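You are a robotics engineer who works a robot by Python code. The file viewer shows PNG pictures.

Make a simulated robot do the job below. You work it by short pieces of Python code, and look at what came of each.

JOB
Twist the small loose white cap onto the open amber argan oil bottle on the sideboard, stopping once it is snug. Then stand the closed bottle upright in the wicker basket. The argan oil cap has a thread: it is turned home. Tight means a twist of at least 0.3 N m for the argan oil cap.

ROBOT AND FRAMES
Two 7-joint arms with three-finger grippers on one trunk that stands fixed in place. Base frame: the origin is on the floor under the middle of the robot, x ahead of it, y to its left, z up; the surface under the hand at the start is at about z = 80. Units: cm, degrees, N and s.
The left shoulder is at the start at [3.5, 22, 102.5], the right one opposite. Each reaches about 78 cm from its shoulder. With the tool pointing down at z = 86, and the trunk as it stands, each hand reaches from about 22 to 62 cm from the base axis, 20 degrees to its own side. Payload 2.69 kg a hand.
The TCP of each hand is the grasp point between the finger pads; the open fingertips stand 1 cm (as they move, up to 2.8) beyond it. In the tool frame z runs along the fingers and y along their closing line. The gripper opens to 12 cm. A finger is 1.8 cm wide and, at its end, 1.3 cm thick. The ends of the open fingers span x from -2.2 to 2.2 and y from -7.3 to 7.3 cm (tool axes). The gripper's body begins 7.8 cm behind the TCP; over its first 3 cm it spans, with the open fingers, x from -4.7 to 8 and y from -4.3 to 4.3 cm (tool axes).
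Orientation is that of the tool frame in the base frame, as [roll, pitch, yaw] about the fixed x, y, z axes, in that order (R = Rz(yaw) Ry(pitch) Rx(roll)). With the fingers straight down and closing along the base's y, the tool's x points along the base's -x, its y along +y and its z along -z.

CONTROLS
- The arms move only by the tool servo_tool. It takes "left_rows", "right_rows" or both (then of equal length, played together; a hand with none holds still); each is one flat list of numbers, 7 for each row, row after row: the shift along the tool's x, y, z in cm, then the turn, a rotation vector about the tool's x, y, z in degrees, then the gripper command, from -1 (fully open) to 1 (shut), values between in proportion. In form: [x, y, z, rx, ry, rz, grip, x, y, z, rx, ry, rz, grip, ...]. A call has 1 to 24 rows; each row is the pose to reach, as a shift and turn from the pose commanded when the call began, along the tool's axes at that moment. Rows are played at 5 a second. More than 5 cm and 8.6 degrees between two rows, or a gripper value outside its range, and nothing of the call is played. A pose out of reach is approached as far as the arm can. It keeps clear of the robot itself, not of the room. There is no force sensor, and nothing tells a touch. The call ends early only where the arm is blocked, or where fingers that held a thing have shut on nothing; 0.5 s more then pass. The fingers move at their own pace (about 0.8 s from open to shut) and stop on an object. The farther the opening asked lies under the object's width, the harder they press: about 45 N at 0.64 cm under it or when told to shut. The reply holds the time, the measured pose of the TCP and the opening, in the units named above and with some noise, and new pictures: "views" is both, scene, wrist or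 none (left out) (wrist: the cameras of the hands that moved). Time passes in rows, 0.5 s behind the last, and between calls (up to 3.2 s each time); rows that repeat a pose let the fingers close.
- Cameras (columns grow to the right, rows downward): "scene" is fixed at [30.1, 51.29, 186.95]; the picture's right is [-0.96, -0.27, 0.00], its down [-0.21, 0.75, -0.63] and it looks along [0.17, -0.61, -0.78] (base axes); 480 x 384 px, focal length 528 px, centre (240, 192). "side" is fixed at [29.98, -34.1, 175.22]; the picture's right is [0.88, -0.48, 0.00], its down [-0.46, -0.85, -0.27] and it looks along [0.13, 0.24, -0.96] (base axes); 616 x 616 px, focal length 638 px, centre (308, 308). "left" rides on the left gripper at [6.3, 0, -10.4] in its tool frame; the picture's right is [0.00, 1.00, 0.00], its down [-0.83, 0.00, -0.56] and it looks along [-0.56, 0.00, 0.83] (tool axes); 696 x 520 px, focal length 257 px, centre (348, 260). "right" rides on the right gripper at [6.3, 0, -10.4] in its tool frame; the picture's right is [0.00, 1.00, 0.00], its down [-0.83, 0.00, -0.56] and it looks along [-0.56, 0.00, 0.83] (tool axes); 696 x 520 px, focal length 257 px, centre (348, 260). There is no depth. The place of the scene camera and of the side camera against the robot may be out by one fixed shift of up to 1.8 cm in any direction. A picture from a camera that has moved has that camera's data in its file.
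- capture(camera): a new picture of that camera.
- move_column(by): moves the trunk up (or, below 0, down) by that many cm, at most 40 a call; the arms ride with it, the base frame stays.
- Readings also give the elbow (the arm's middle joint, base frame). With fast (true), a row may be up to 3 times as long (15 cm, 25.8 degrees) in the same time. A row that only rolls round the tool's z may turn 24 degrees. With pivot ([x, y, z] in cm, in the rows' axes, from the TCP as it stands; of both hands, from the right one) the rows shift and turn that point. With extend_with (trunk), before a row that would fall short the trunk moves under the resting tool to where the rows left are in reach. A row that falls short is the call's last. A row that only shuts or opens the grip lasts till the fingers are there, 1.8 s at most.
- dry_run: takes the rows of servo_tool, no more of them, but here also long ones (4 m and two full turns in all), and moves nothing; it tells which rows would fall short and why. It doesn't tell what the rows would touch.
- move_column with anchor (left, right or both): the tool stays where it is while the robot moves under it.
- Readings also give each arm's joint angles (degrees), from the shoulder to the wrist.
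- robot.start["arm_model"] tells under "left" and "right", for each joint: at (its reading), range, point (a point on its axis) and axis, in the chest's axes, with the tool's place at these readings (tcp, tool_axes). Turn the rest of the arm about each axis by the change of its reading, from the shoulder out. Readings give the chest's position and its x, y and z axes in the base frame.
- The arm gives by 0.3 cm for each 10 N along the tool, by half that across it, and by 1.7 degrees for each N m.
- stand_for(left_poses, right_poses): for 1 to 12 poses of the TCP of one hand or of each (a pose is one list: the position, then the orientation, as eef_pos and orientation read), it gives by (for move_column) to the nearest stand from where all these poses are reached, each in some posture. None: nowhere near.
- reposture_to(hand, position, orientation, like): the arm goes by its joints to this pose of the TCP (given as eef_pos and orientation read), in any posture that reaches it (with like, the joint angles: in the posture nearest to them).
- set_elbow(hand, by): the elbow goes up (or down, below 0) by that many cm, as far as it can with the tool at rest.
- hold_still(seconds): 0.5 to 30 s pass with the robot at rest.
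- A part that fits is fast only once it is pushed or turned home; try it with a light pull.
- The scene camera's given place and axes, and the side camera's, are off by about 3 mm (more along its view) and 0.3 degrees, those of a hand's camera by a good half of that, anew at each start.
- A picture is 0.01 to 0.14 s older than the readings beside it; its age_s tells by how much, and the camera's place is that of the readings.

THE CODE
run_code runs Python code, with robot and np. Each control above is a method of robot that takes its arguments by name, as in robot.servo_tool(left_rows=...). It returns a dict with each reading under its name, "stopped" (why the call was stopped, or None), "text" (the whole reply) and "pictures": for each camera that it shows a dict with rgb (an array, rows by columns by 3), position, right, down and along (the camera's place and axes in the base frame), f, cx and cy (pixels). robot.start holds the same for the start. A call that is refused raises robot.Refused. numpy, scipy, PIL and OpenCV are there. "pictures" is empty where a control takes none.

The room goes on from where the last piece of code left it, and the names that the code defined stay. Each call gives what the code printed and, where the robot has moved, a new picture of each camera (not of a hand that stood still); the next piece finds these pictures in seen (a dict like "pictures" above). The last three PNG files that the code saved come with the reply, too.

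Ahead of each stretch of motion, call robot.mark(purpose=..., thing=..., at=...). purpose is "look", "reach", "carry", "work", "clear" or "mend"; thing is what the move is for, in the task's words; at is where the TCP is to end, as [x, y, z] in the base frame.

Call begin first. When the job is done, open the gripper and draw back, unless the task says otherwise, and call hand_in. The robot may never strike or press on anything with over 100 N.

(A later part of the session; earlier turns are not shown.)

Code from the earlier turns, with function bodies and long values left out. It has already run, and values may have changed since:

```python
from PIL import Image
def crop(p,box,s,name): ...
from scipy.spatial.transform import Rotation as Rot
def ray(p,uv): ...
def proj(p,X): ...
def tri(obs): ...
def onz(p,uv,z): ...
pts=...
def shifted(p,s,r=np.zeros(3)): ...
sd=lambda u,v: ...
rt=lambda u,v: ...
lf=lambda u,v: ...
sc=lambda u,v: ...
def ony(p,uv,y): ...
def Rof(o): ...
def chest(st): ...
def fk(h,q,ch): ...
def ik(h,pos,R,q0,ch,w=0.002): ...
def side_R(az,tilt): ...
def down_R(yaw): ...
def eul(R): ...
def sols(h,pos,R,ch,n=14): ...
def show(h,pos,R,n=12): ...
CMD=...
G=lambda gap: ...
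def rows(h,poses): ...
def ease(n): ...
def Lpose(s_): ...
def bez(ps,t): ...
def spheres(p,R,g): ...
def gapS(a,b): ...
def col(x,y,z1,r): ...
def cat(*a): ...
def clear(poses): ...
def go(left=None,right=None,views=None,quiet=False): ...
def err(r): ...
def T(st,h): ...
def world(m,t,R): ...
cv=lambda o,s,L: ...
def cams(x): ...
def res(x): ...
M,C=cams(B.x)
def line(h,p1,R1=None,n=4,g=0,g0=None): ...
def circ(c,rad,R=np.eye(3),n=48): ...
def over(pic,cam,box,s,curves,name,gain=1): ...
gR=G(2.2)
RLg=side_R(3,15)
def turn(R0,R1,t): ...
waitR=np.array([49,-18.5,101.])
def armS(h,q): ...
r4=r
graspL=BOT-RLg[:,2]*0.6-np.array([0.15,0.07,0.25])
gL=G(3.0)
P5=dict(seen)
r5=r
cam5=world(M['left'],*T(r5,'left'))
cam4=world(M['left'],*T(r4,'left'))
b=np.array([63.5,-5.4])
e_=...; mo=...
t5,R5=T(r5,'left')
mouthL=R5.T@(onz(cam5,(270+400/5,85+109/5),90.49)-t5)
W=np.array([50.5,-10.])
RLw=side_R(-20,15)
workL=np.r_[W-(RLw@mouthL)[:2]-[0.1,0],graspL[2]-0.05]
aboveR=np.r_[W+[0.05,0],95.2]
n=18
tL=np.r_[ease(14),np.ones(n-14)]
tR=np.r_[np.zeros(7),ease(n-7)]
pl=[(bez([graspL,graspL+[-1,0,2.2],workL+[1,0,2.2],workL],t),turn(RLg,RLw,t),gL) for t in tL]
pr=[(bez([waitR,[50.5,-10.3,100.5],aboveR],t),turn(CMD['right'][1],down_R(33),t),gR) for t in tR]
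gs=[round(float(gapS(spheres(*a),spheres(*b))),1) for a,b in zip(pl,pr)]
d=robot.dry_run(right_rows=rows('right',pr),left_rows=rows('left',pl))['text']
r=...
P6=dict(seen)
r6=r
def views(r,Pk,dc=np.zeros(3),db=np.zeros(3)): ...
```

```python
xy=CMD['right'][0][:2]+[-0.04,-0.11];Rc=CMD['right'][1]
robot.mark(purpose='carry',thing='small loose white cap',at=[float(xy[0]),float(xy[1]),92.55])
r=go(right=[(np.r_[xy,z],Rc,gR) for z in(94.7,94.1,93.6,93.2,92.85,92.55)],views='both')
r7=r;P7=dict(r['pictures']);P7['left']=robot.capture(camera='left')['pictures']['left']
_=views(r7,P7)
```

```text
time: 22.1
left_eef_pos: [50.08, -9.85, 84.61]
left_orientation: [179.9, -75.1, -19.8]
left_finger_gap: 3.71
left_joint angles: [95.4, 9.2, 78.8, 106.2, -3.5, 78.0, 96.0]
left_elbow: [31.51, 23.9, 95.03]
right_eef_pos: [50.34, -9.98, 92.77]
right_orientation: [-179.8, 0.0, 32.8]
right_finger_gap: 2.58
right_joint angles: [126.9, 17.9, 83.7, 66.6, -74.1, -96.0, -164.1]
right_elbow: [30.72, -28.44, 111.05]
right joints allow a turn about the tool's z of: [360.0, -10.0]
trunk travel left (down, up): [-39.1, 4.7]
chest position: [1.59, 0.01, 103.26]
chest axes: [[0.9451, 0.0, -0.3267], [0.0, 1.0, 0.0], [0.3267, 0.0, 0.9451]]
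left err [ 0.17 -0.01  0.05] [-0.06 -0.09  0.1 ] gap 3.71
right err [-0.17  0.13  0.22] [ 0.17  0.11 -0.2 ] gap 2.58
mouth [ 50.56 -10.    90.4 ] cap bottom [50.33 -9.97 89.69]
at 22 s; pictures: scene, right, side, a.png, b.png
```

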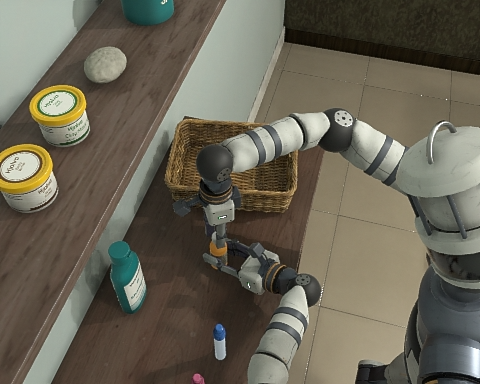

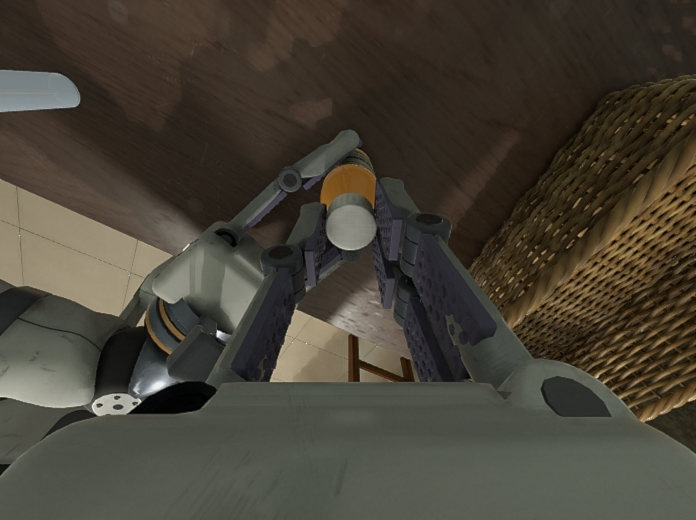

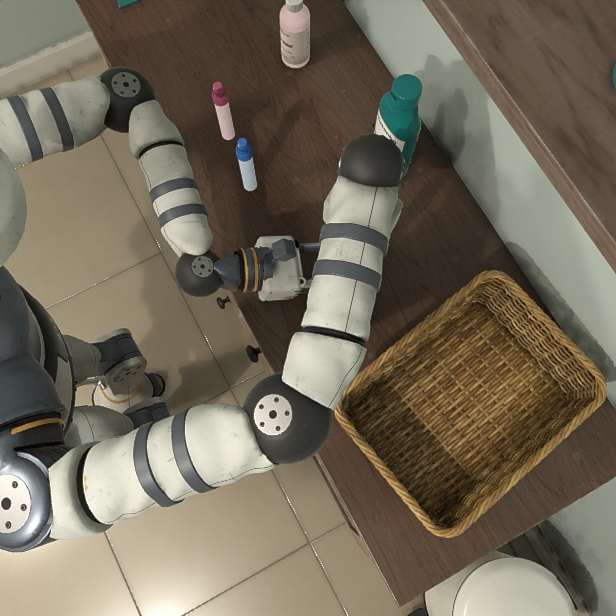

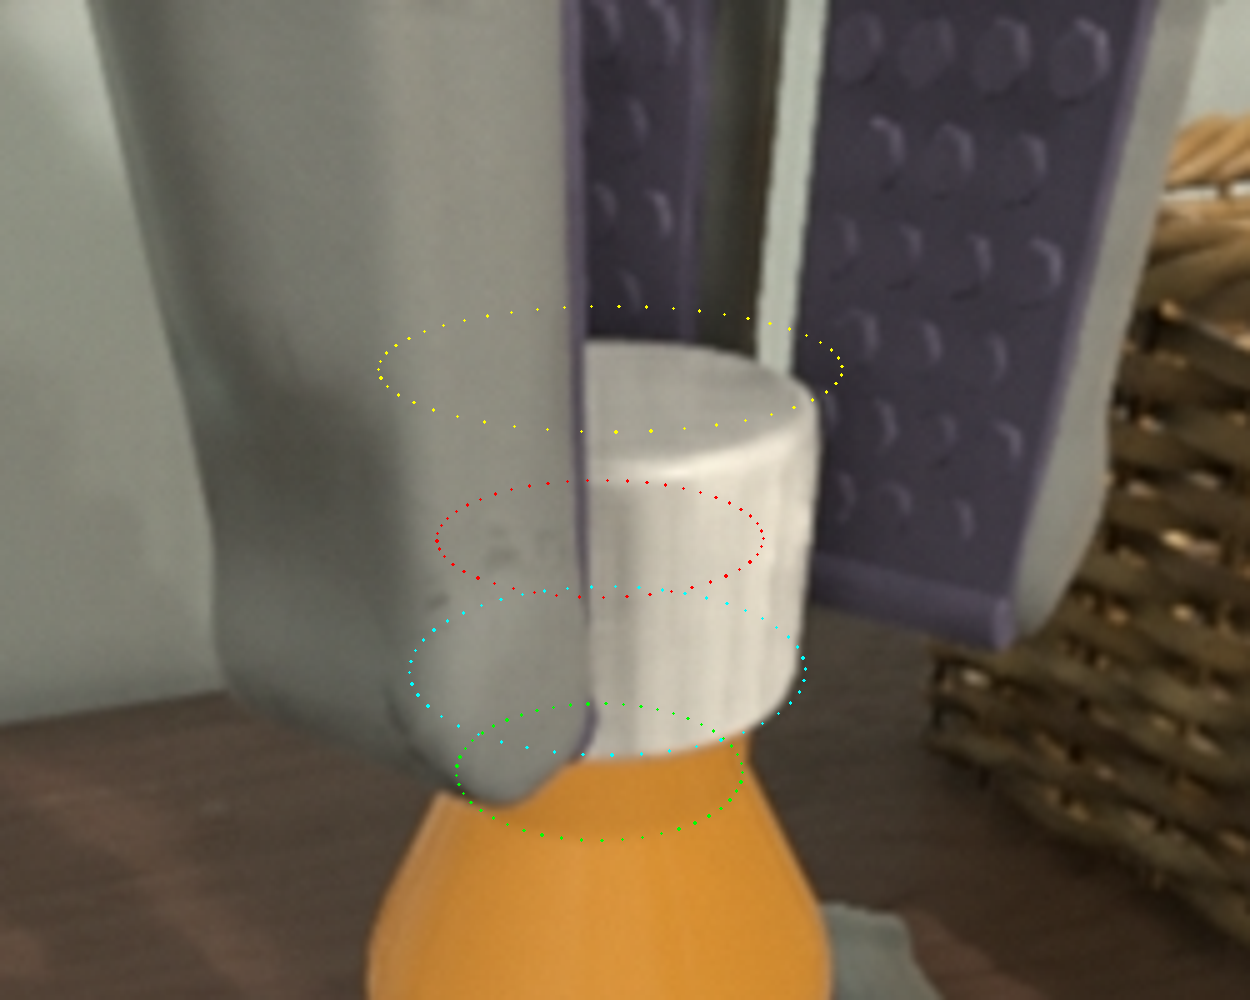

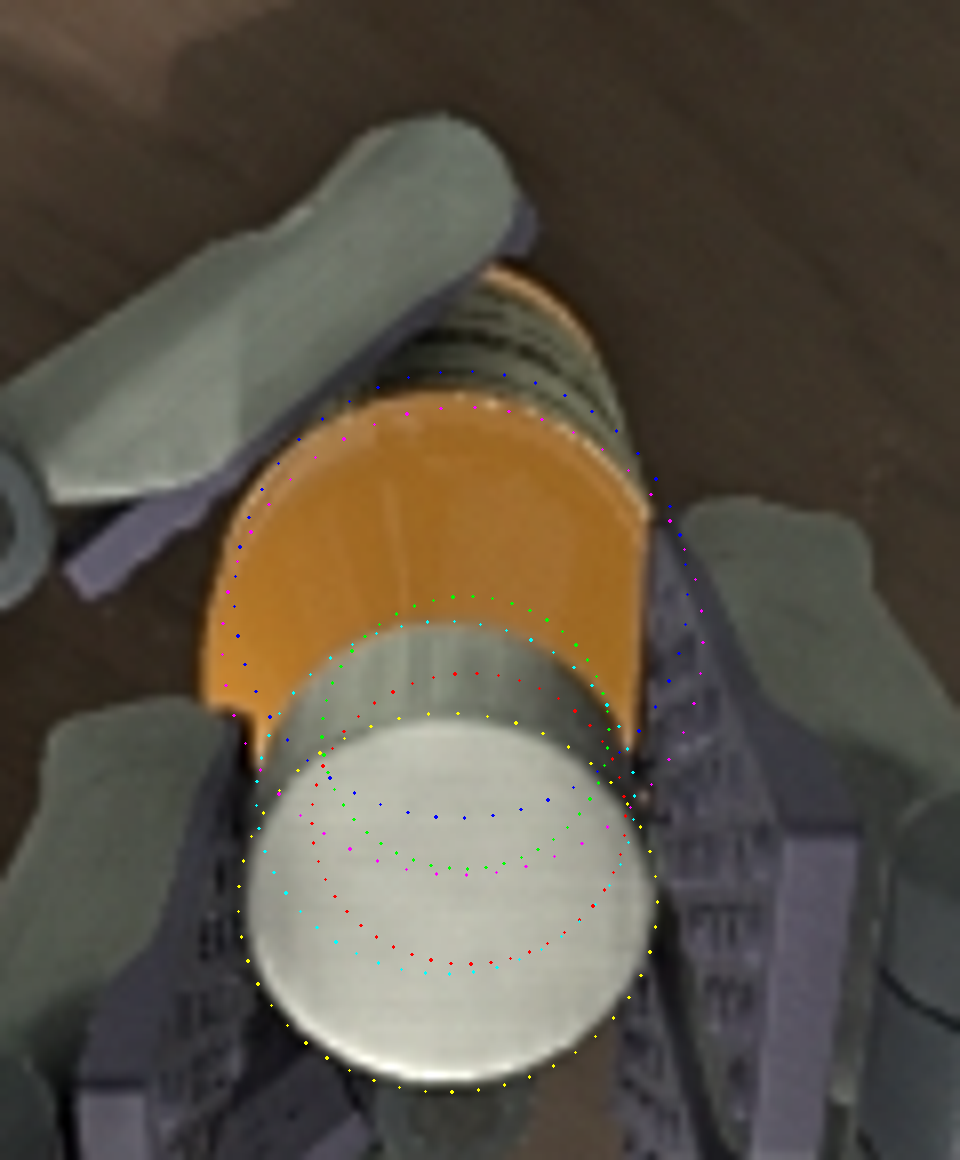

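```python
yaw=33.
def twist(steps,dz=0,g=None,views_='both',dxy=(0,0)):
    global yaw
    g=gR if g is None else g
    p0=CMD['right'][0];a=np.cumsum(steps)
    ps=[(p0+np.r_[dxy,dz]*(i+1)/len(a),down_R(yaw-v),g) for i,v in enumerate(a)]
    r=go(right=ps,views=views_,quiet=True);yaw-=a[-1]
    print('yaw',yaw,r['right_eef_pos'],r['right_orientation'],r['right_joint angles'],r['left_eef_pos'],r['left_orientation'],r['left_joint angles'],r.get("right joints allow a turn about the tool's z of"))
    Pk=dict(r['pictures']);Pk['left']=robot.capture(camera='left')['pictures']['left']
    return r,Pk
robot.mark(purpose='work',thing='argan oil cap',at=[float(v) for v in CMD['right'][0]])
r8,P8=twist([10,15,20,20,20,20,20,20,15])
_=views(r8,P8)
```

```text
left err [-0.07 -0.14  0.03] [ 0.22 -0.08 -0.03] gap 3.71
right err [0.08 0.09 0.01] [0.14 0.02 0.  ] gap 2.58
yaw -127.0 [50.59, -10.02, 92.56] [179.9, 0.1, -127.0] [134.7, 16.1, 68.9, 66.7, -62.1, -88.0, -7.5] [49.84, -9.98, 84.59] [-179.1, -75.0, -20.9] [95.5, 9.1, 78.8, 106.3, -3.4, 78.1, 95.7] [220.0, -170.0]
mouth [ 50.32 -10.16  90.38] cap bottom [ 50.59 -10.01  89.48]
at 25 s; pictures: scene, right, side, a.png, b.png
```

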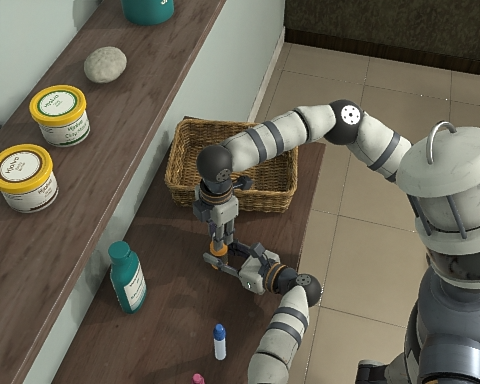

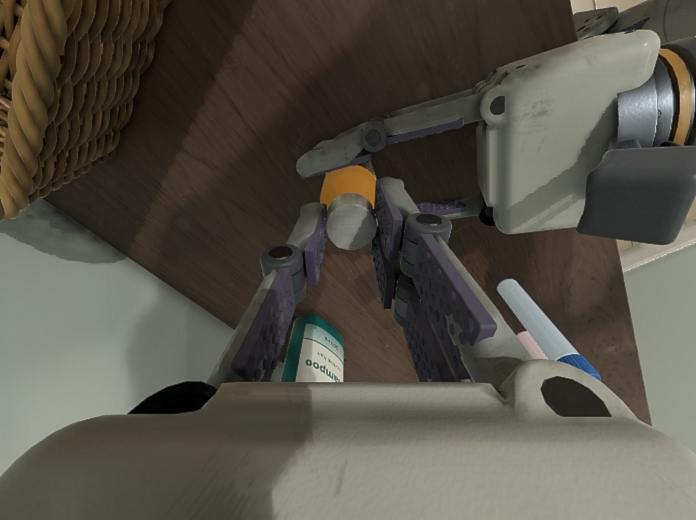

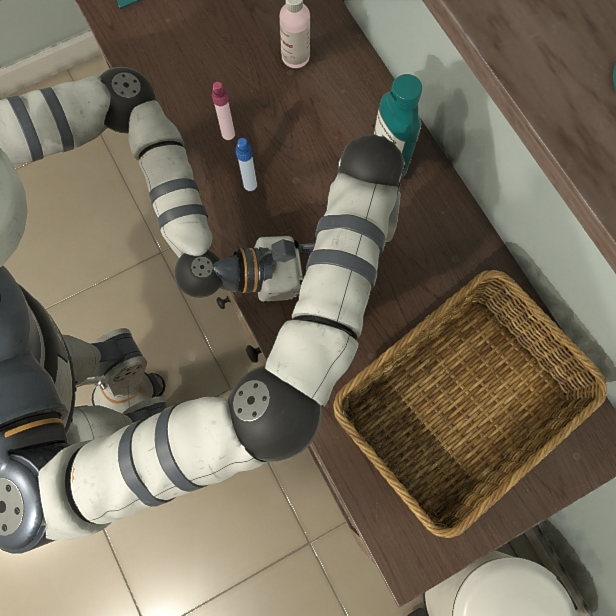

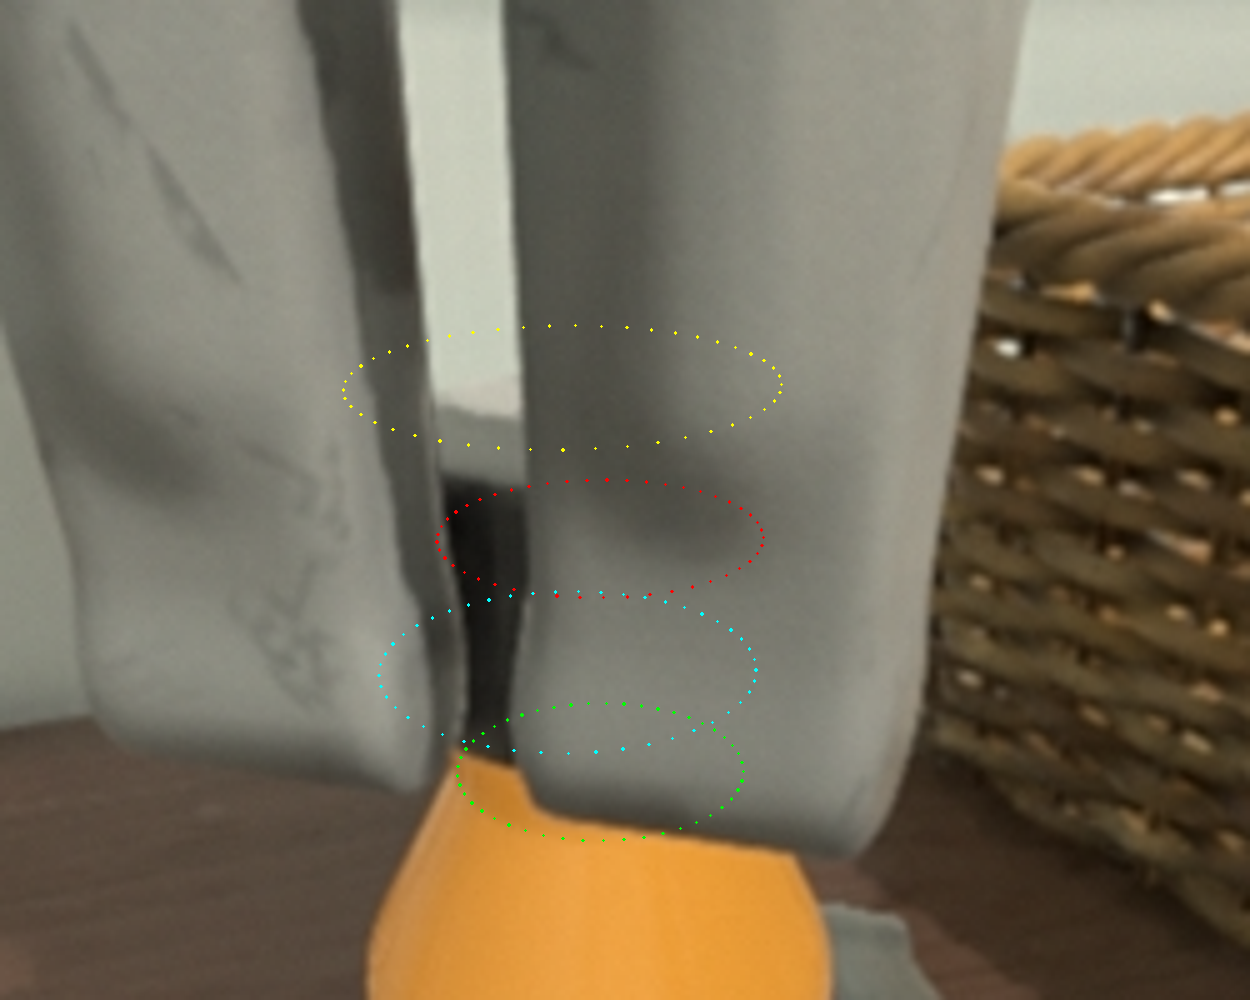

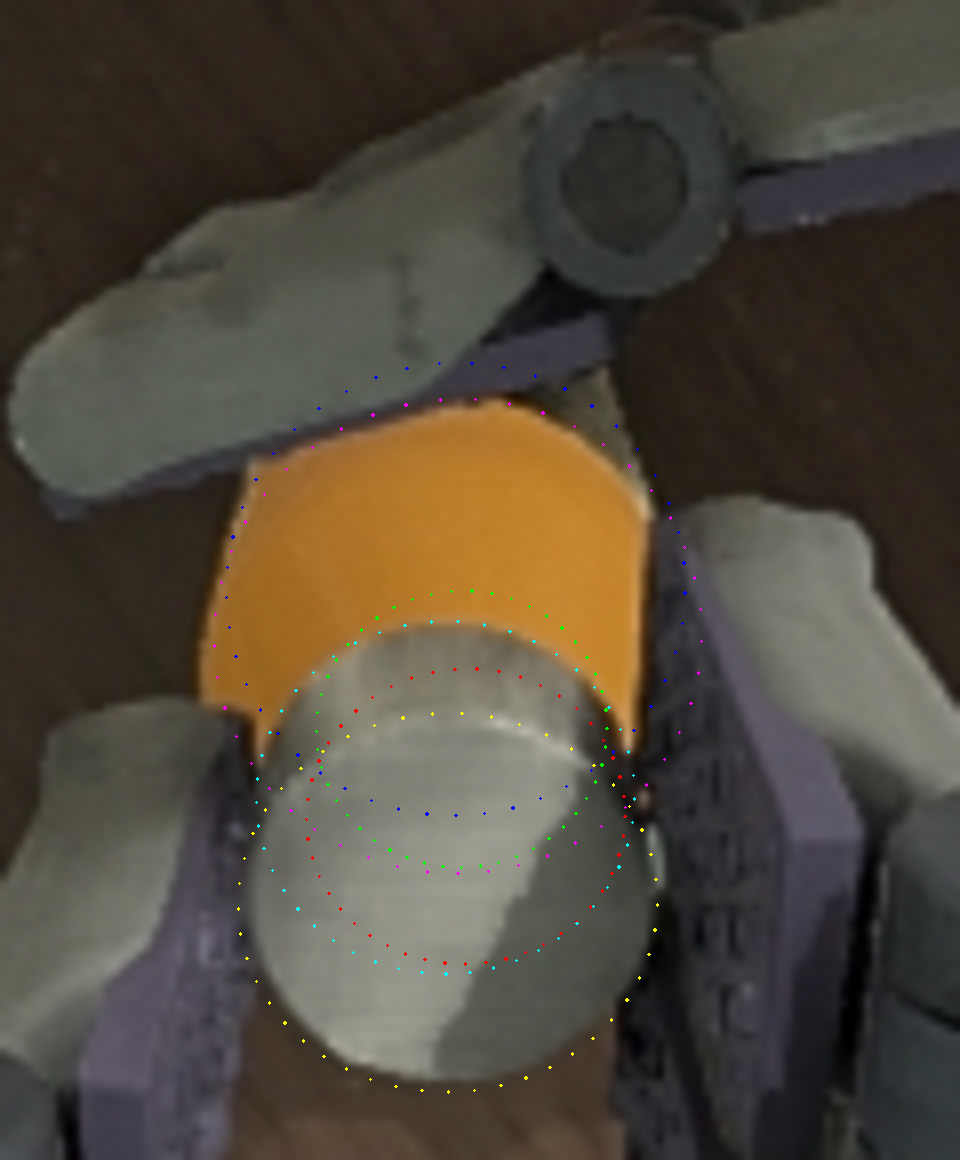

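```python
ecc=np.array([0.2,0.08,0]);cc=np.array([50.76,-10.07])
def screw(steps,g=None,z1=None):
    global yaw
    g=gR if g is None else g
    a=np.cumsum(steps);z0=CMD['right'][0][2];z1=z0-a[-1]*0.43/360 if z1 is None else z1
    ps=[(np.r_[cc,z0+(z1-z0)*v/a[-1]]-down_R(yaw-v)@ecc,down_R(yaw-v),g) for v in a]
    r=go(right=ps,views='wrist',quiet=True);yaw-=a[-1]
    print('turned',33-yaw,r['right_eef_pos'],r['right_orientation'],r['right_joint angles'],r['left_eef_pos'],r['left_orientation'],r['left_joint angles'],r.get("right joints allow a turn about the tool's z of"))
    Pk=dict(r['pictures']);Pk['left']=robot.capture(camera='left')['pictures']['left']
    return r,Pk
robot.mark(purpose='work',thing='argan oil cap',at=[50.8,-10.2,92.4])
r9,P9=screw([15,20,20,20,15,10],z1=92.37)
_=views(r9,P9)
```

```text
Traceback (most recent call last):
  File "code29", line 13, in <module>
    r9,P9=screw([15,20,20,20,15,10],z1=92.37)
          ~~~~~^^^^^^^^^^^^^^^^^^^^^^^^^^^^^^
  File "code29", line 8, in screw
    r=go(right=ps,views='wrist',quiet=True);yaw-=a[-1]
  File "code13", line 8, in go
    r=robot.servo_tool(**kw)
Refused: row 1 steps farther than a row can; nothing moved
at 25 s; pictures: scene, side
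```

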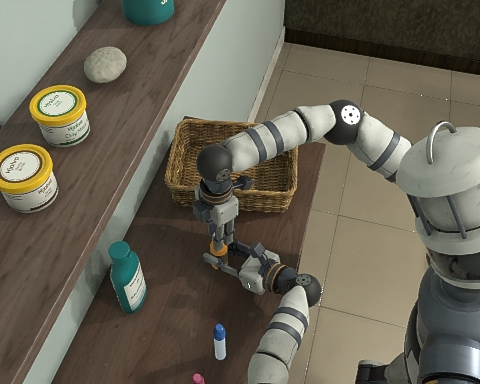

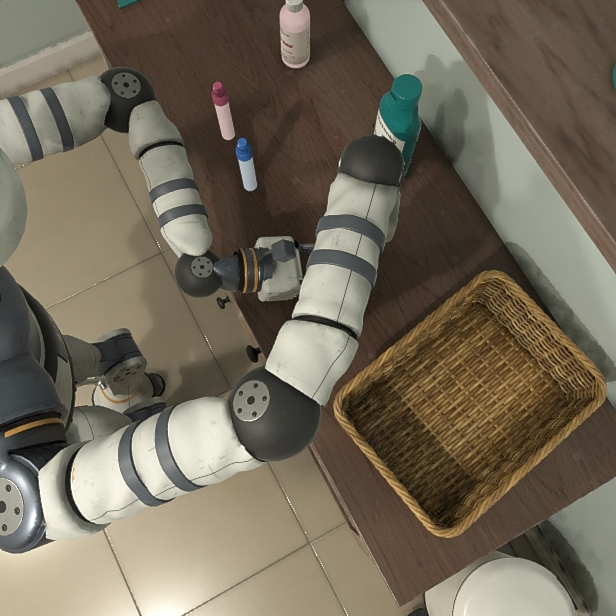

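```python
r9,P9=screw([8.3]*12,z1=92.37)
_=views(r9,P9)
```

```text
left err [0.26 0.05 0.15] [ 0.11 -0.15  0.18] gap 3.71
right err [-0.09  0.17  0.09] [0.22 0.35 0.1 ] gap 2.58
turned 259.59999999999997 [50.75, -10.1, 92.46] [-179.9, -0.4, 133.5] [140.6, 12.6, 56.5, 65.3, -51.2, -82.7, 87.3] [50.17, -9.79, 84.71] [-179.4, -75.1, -20.4] [95.2, 9.2, 79.6, 106.0, -3.2, 77.9, 95.0] [120.0, -260.0]
mouth [50.65 -9.96 90.5 ] cap bottom [ 50.73 -10.09  89.38]
at 28 s; pictures: scene, right, side, a.png, b.png
```

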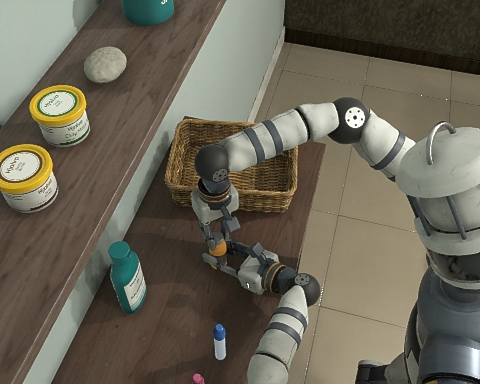

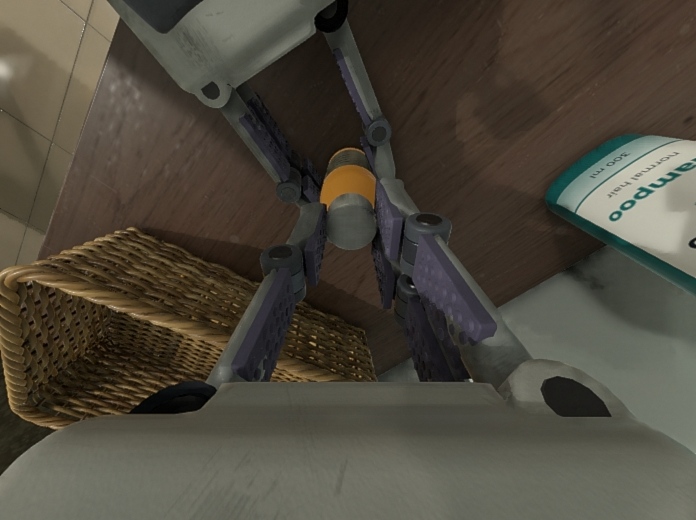

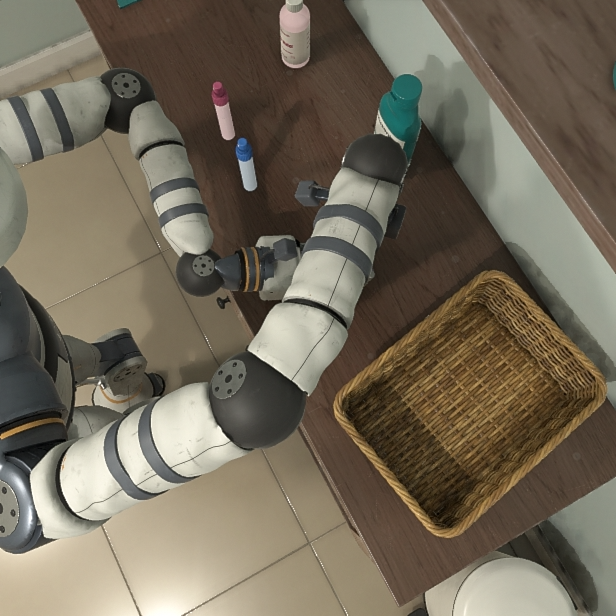

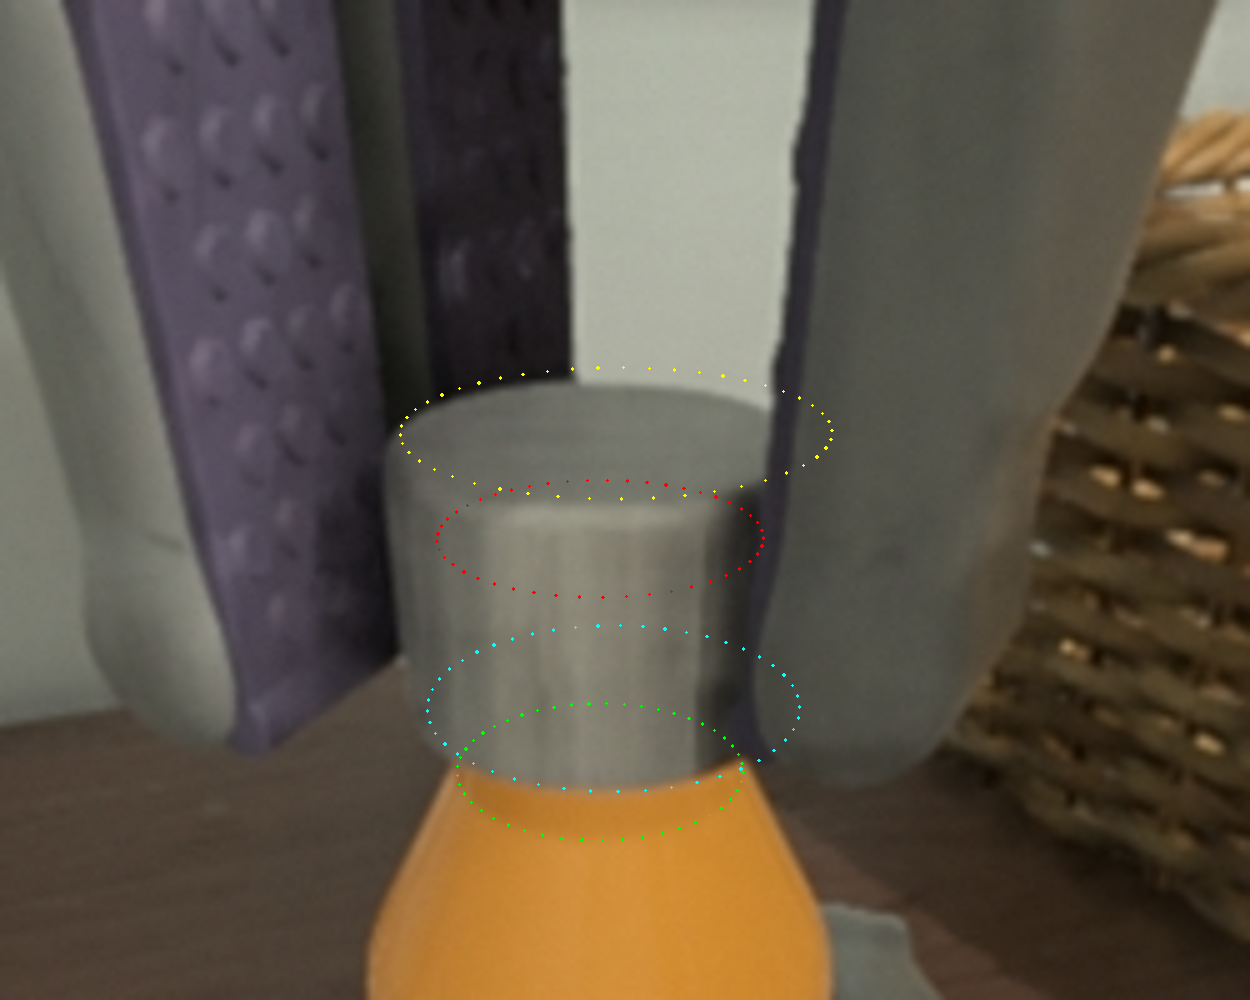

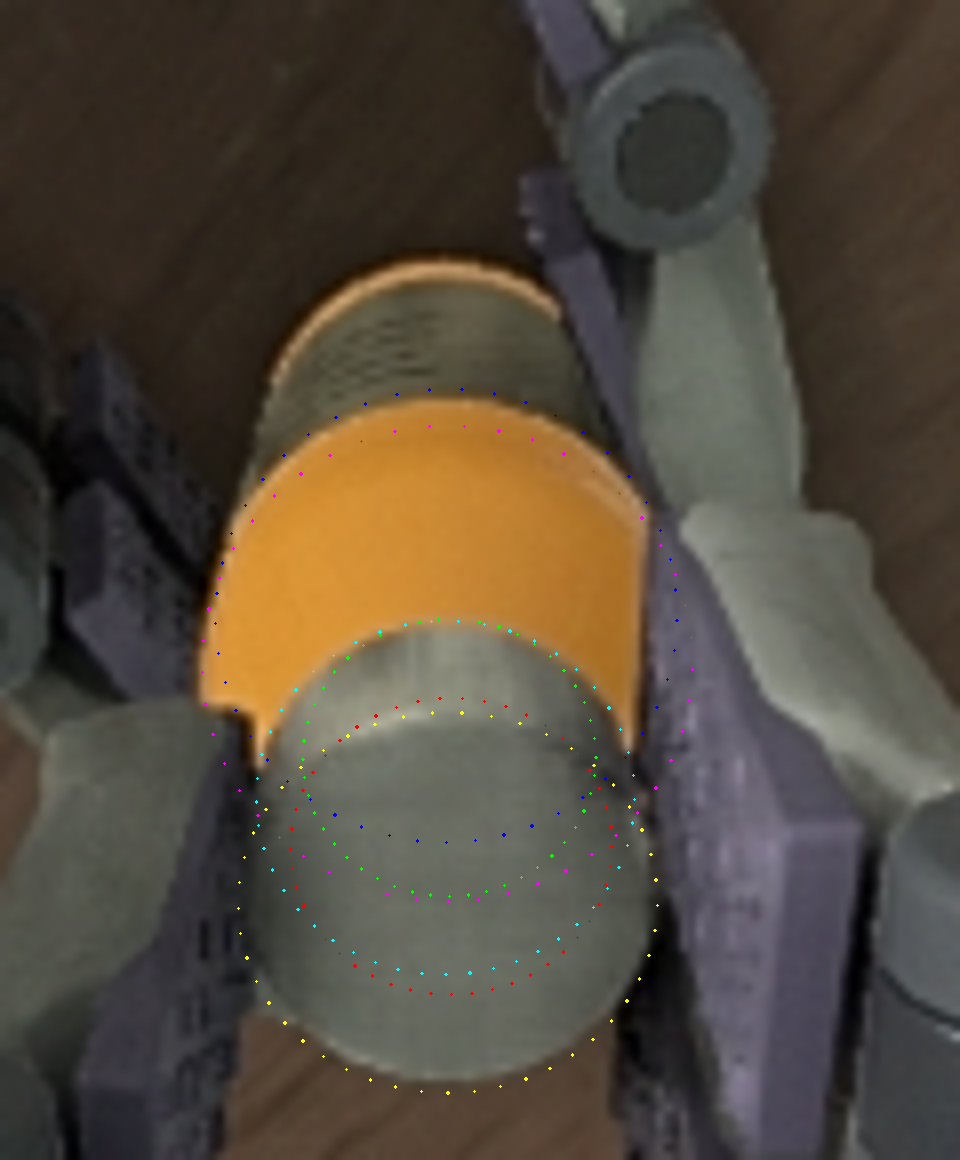

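```python
def tw(r):
    e={h:np.degrees(Rot.from_matrix(Rof(r[h+'_orientation'])@CMD[h][1].T).as_rotvec())[2] for h in('left','right')}
    return e['right'],-(e['left']-0.1)
HIST=[(259.6,r9,P9)]
for i in range(5):
    r,Pk=screw([7,7,6]);HIST.append((33-yaw,r,Pk));a,b=tw(r);print('give',round(a,2),round(b,2))
    if a+b>0.8 or r['stopped'] or r['right_joint angles'][6]>160:break
_=views(r,Pk)
```

```text
left err [0.24 0.03 0.16] [ 0.24 -0.09  0.17] gap 3.71
right err [-0.1   0.19  0.06] [ 0.37  0.16 -0.1 ] gap 2.58
turned 279.59999999999997 [50.67, -10.1, 92.41] [180.0, -0.4, 113.3] [142.7, 11.7, 52.4, 65.9, -47.3, -80.4, 106.0] [50.15, -9.81, 84.72] [-179.0, -75.0, -20.8] [95.2, 9.2, 79.6, 106.1, -3.2, 77.9, 94.9] [100.0, -280.0]
give -0.1 -0.07
left err [0.21 0.04 0.15] [ 0.16 -0.17  0.17] gap 3.71
right err [-0.02  0.14  0.1 ] [0.29 0.12 0.1 ] gap 2.58
turned 299.59999999999997 [50.67, -10.13, 92.42] [-179.9, -0.3, 93.5] [144.2, 10.8, 49.8, 66.5, -44.9, -79.1, 125.0] [50.12, -9.8, 84.71] [-179.2, -75.1, -20.6] [95.3, 9.2, 79.6, 106.3, -3.5, 78.1, 95.0] [80.0, -300.0]
give 0.1 -0.07
left err [ 0.08 -0.02  0.17] [ 0.16 -0.17  0.07] gap 3.71
right err [-0.15  0.09  0.17] [0.34 0.11 0.1 ] gap 2.58
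turned 319.59999999999997 [50.48, -10.15, 92.47] [-179.8, -0.3, 73.5] [144.9, 10.0, 47.5, 66.6, -42.7, -77.9, 144.1] [49.99, -9.86, 84.73] [-179.2, -75.1, -20.7] [95.0, 9.2, 79.4, 106.1, -3.6, 77.9, 95.1] [60.0, -320.0]
give 0.1 0.03
left err [0.07 0.   0.17] [-0.08 -0.29  0.1 ] gap 3.71
right err [-0.06  0.08  0.14] [ 0.08 -0.06  0.1 ] gap 2.58
turned 339.59999999999997 [50.52, -10.1, 92.41] [-180.0, -0.1, 53.5] [146.9, 8.1, 42.9, 66.9, -38.2, -76.0, 162.0] [49.98, -9.84, 84.73] [-179.9, -75.3, -20.0] [95.0, 9.3, 79.4, 106.1, -3.8, 77.9, 95.3] [40.0, -340.0]
give 0.1 0.0
mouth [50.44 -9.99 90.52] cap bottom [ 50.52 -10.1   89.33]
at 31 s; pictures: scene, right, side, a.png, b.png
```

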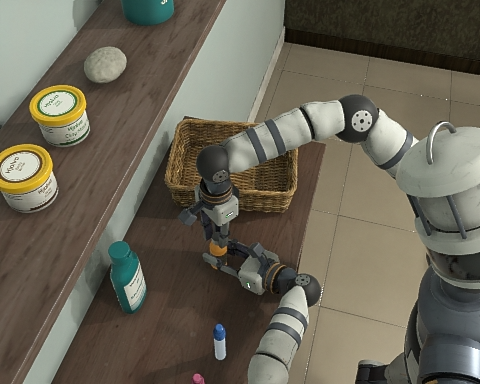

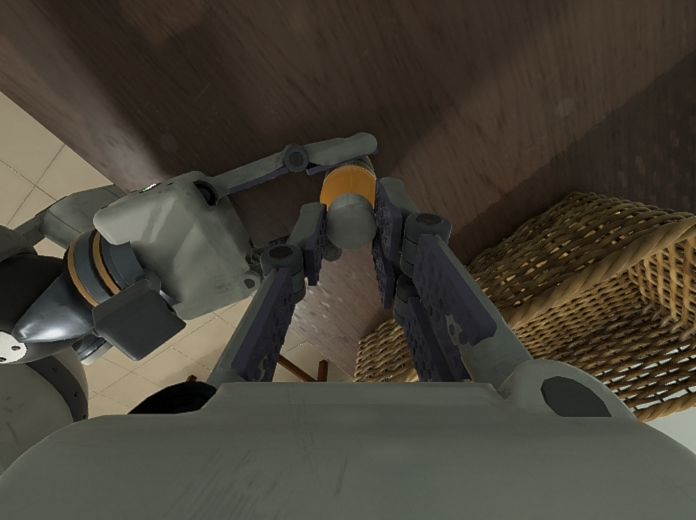

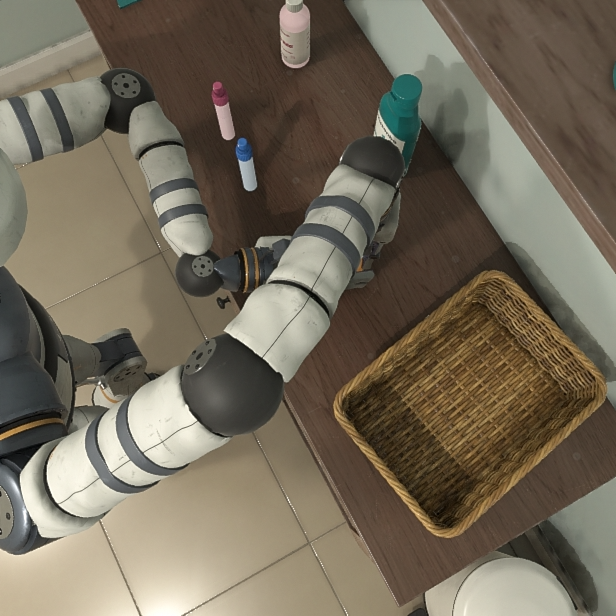

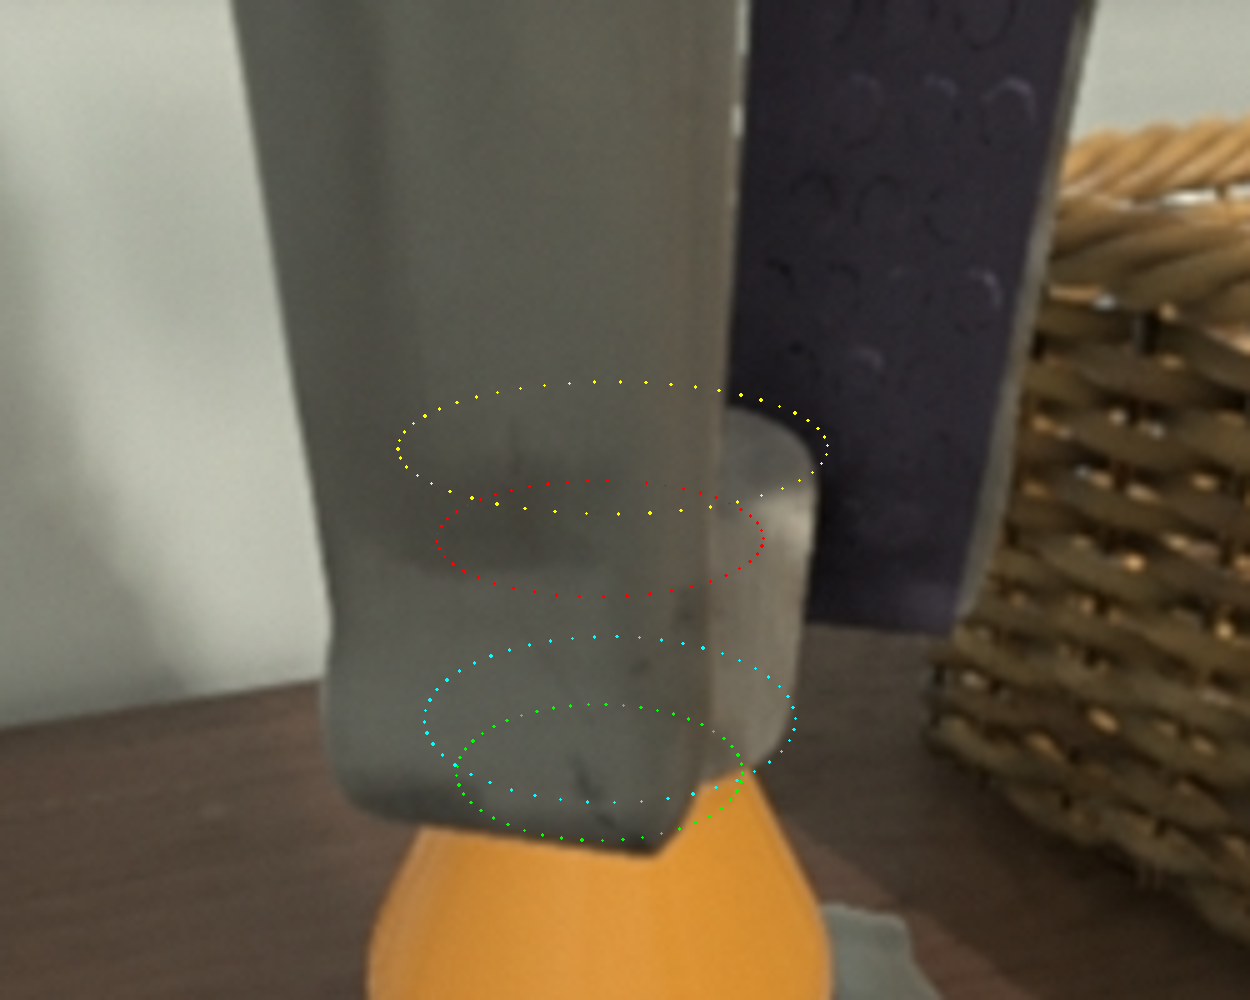

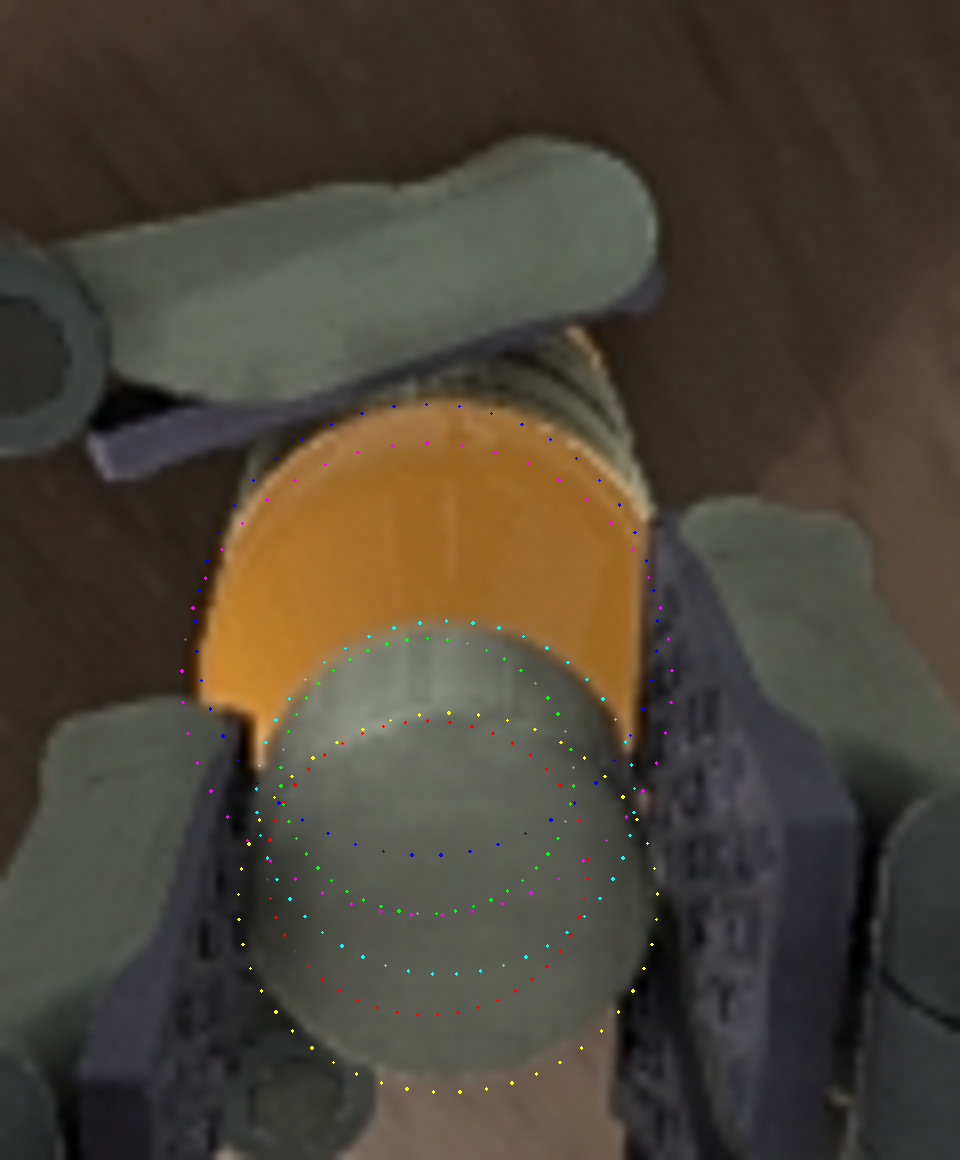

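```python
def strip(items,cam,box,s,name,gain=1,auto=False):
    ims=[]
    for Pk in items:
        a=np.asarray(Pk[cam]['rgb'])[box[1]:box[3],box[0]:box[2]].astype(float)*gain
        if auto: lo,hi=np.percentile(a,[25,99.5]);a=(a-lo)/(hi-lo)*255
        im=Image.fromarray(np.clip(a,0,255).astype(np.uint8));ims.append(np.asarray(im.resize((im.width*s,im.height*s),Image.BICUBIC)))
    k=3
    while len(ims)%k: ims.append(ims[0]*0)
    Image.fromarray(np.vstack([np.hstack(ims[i:i+k]) for i in range(0,len(ims),k)])).save(name)
L=[P7]+[h[2] for h in HIST]
strip(L,'left',(295,55,415,185),4,'a.png')
strip(L,'left',(295,220,415,325),4,'b.png')
strip(L,'right',(320,185,382,235),8,'c.png',auto=True)
```

```text
at 31 s; pictures: a.png, b.png, c.png
```

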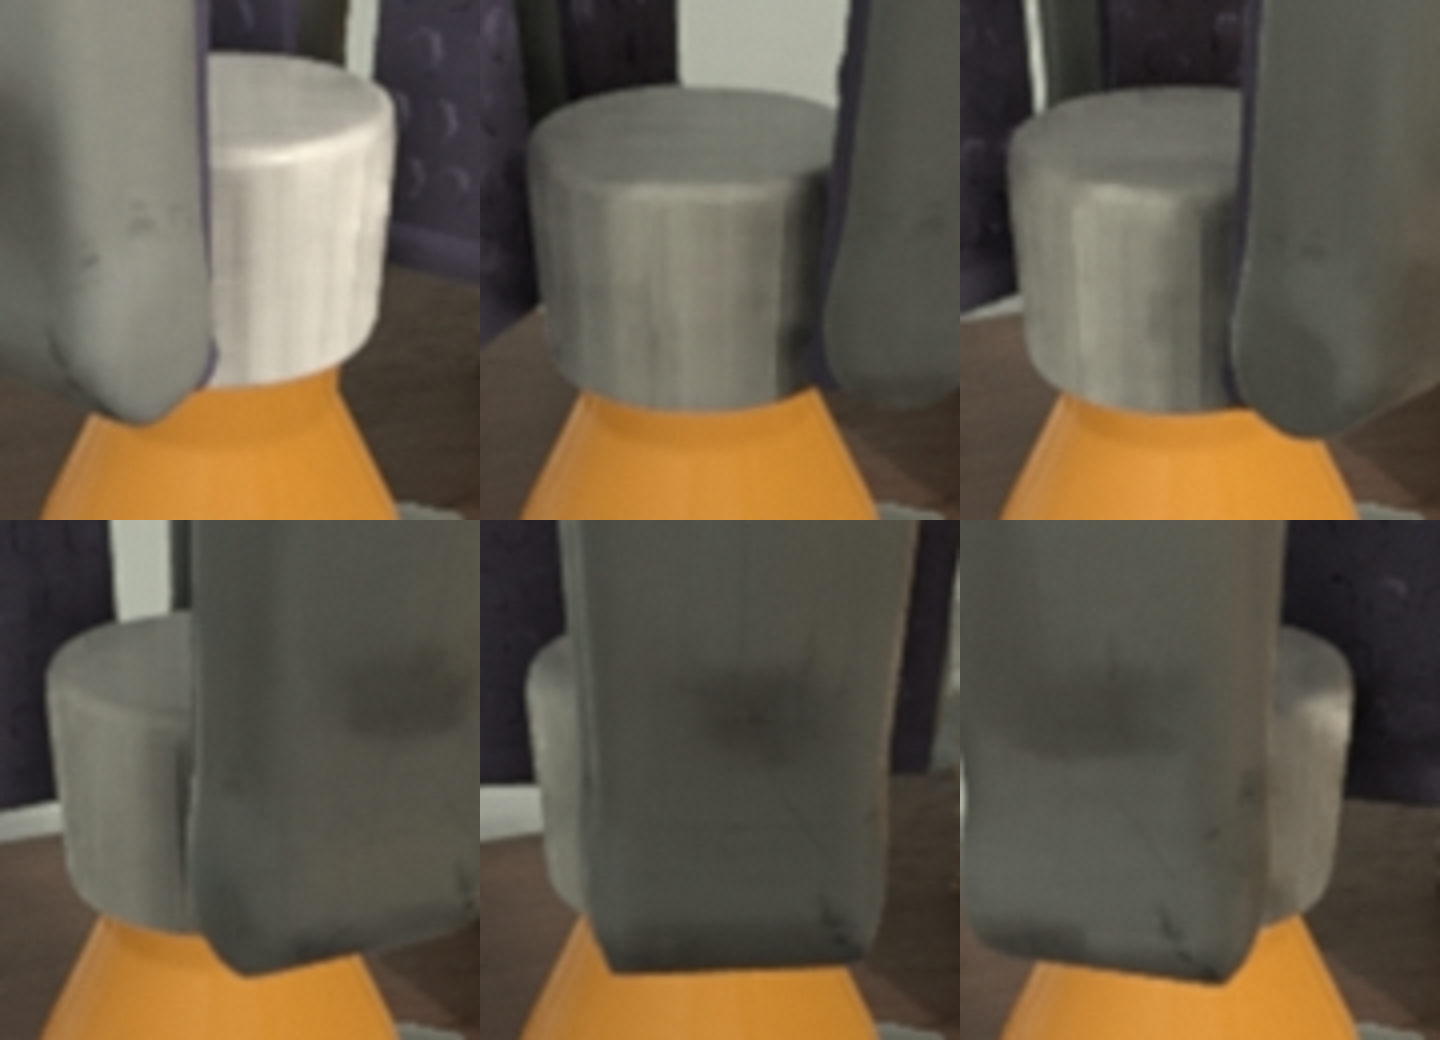

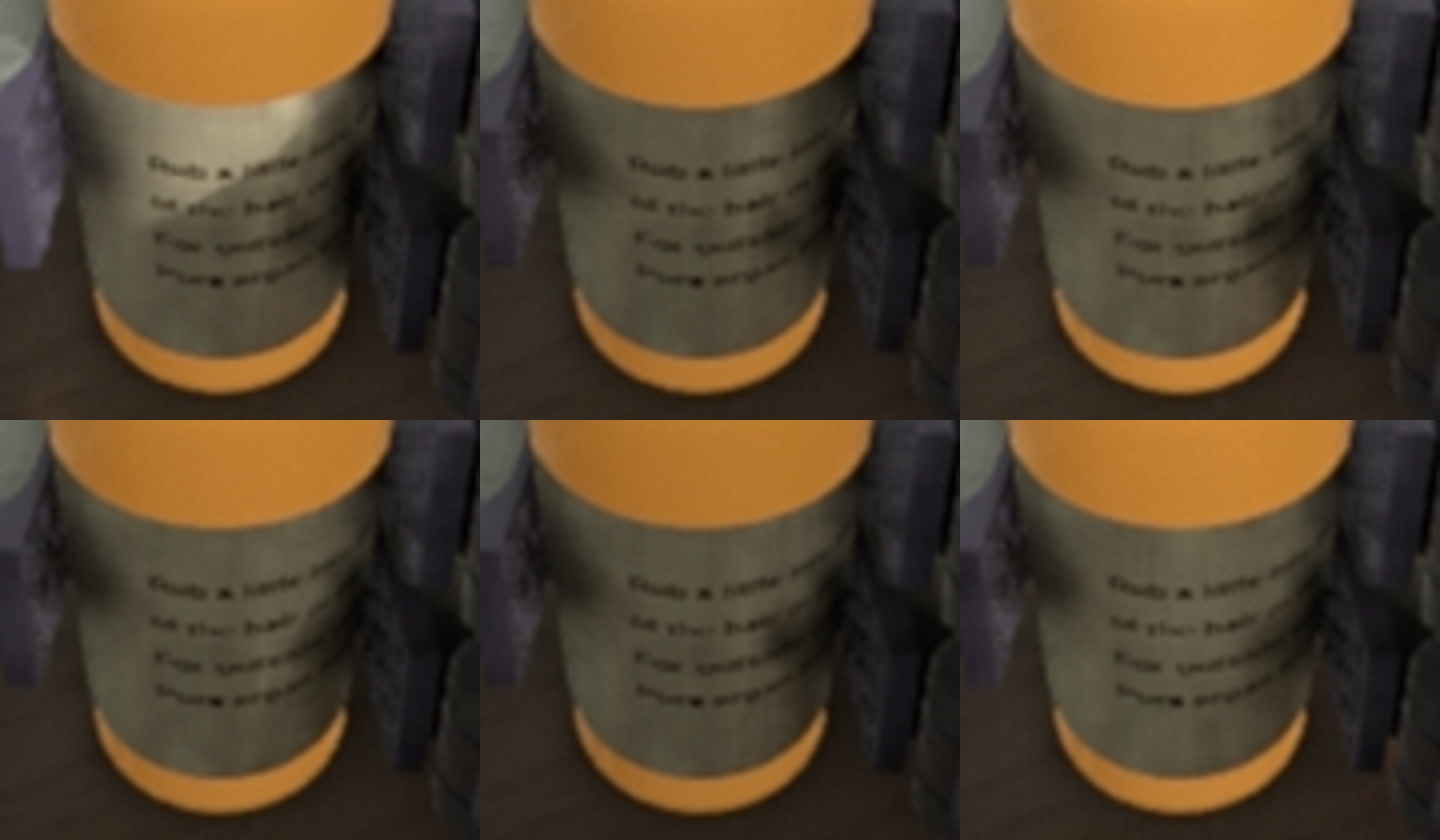

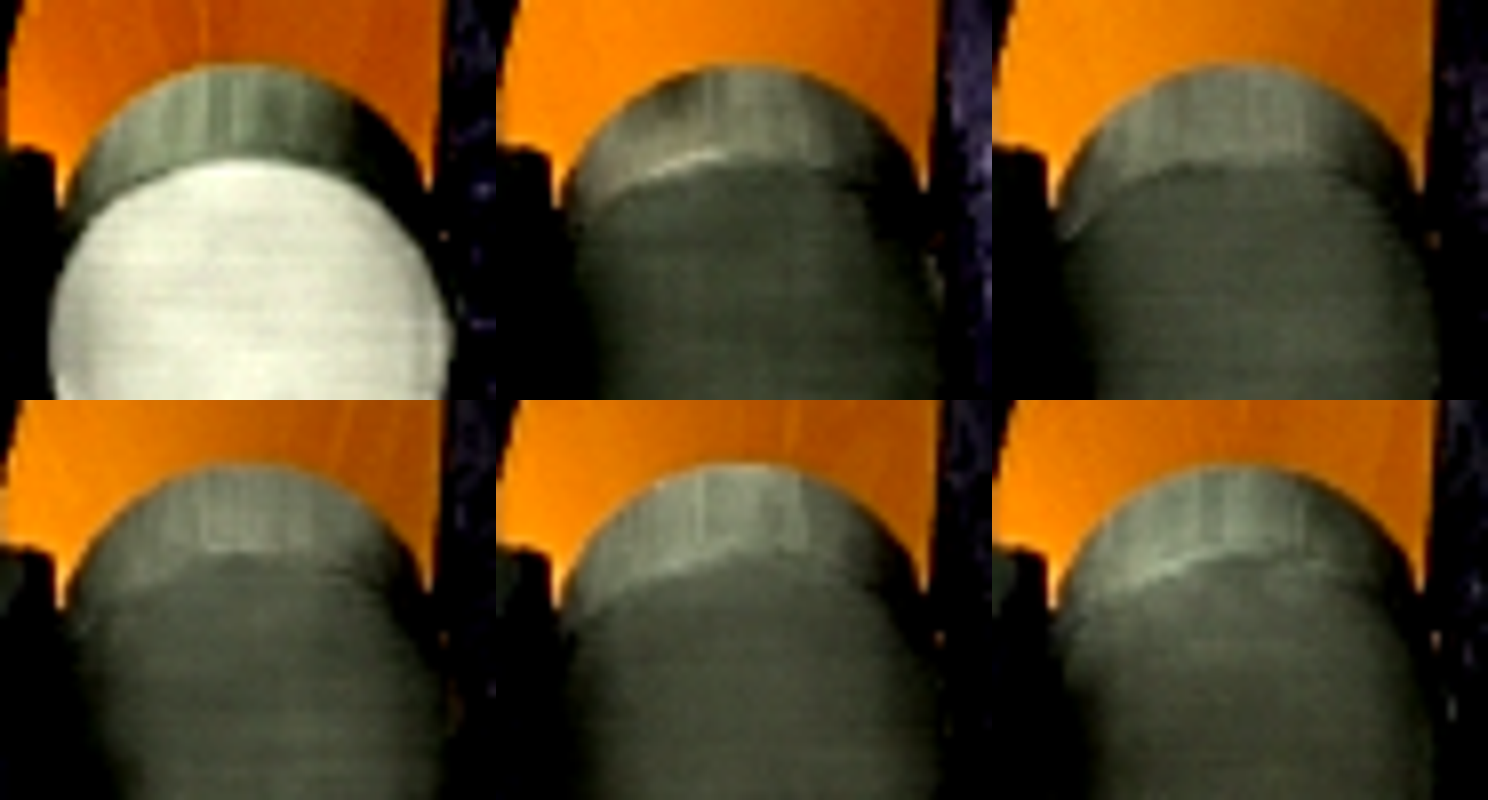

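```python
pc=np.array([50.53,-10.13,92.33]);go_=G(3.9)
st=np.array([15]+[23.8]*13+[15.2]);a=np.cumsum(st)
ps=[(pc,down_R(yaw),go_)]*3+[(pc,down_R(yaw+v),go_) for v in a]
d=robot.dry_run(right_rows=rows('right',ps))['text'];print(d,a)
if d.startswith('every'):
    robot.mark(purpose='work',thing='argan oil cap',at=[float(v) for v in pc])
    r=go(right=ps,views='wrist');yaw+=a[-1]
    r10=r;P10=dict(r['pictures']);P10['left']=robot.capture(camera='left')['pictures']['left']
    _=views(r10,P10)
```

```text
right hand would fall short: row 11, 12, 13, 14, 15, 16, 17 (row 11: joint 2, 7 at its end (1 is at the shoulder); short by 0.1 cm and 131.0 degrees; another posture of the arm reaches the last pose; with extend_with the robot looks for a place from which the rows are in reach) [ 15.   38.8  62.6  86.4 110.2 134.  157.8 181.6 205.4 229.2 253.  276.8 300.6 324.4 339.6]
at 31 s; pictures: scene, side
```

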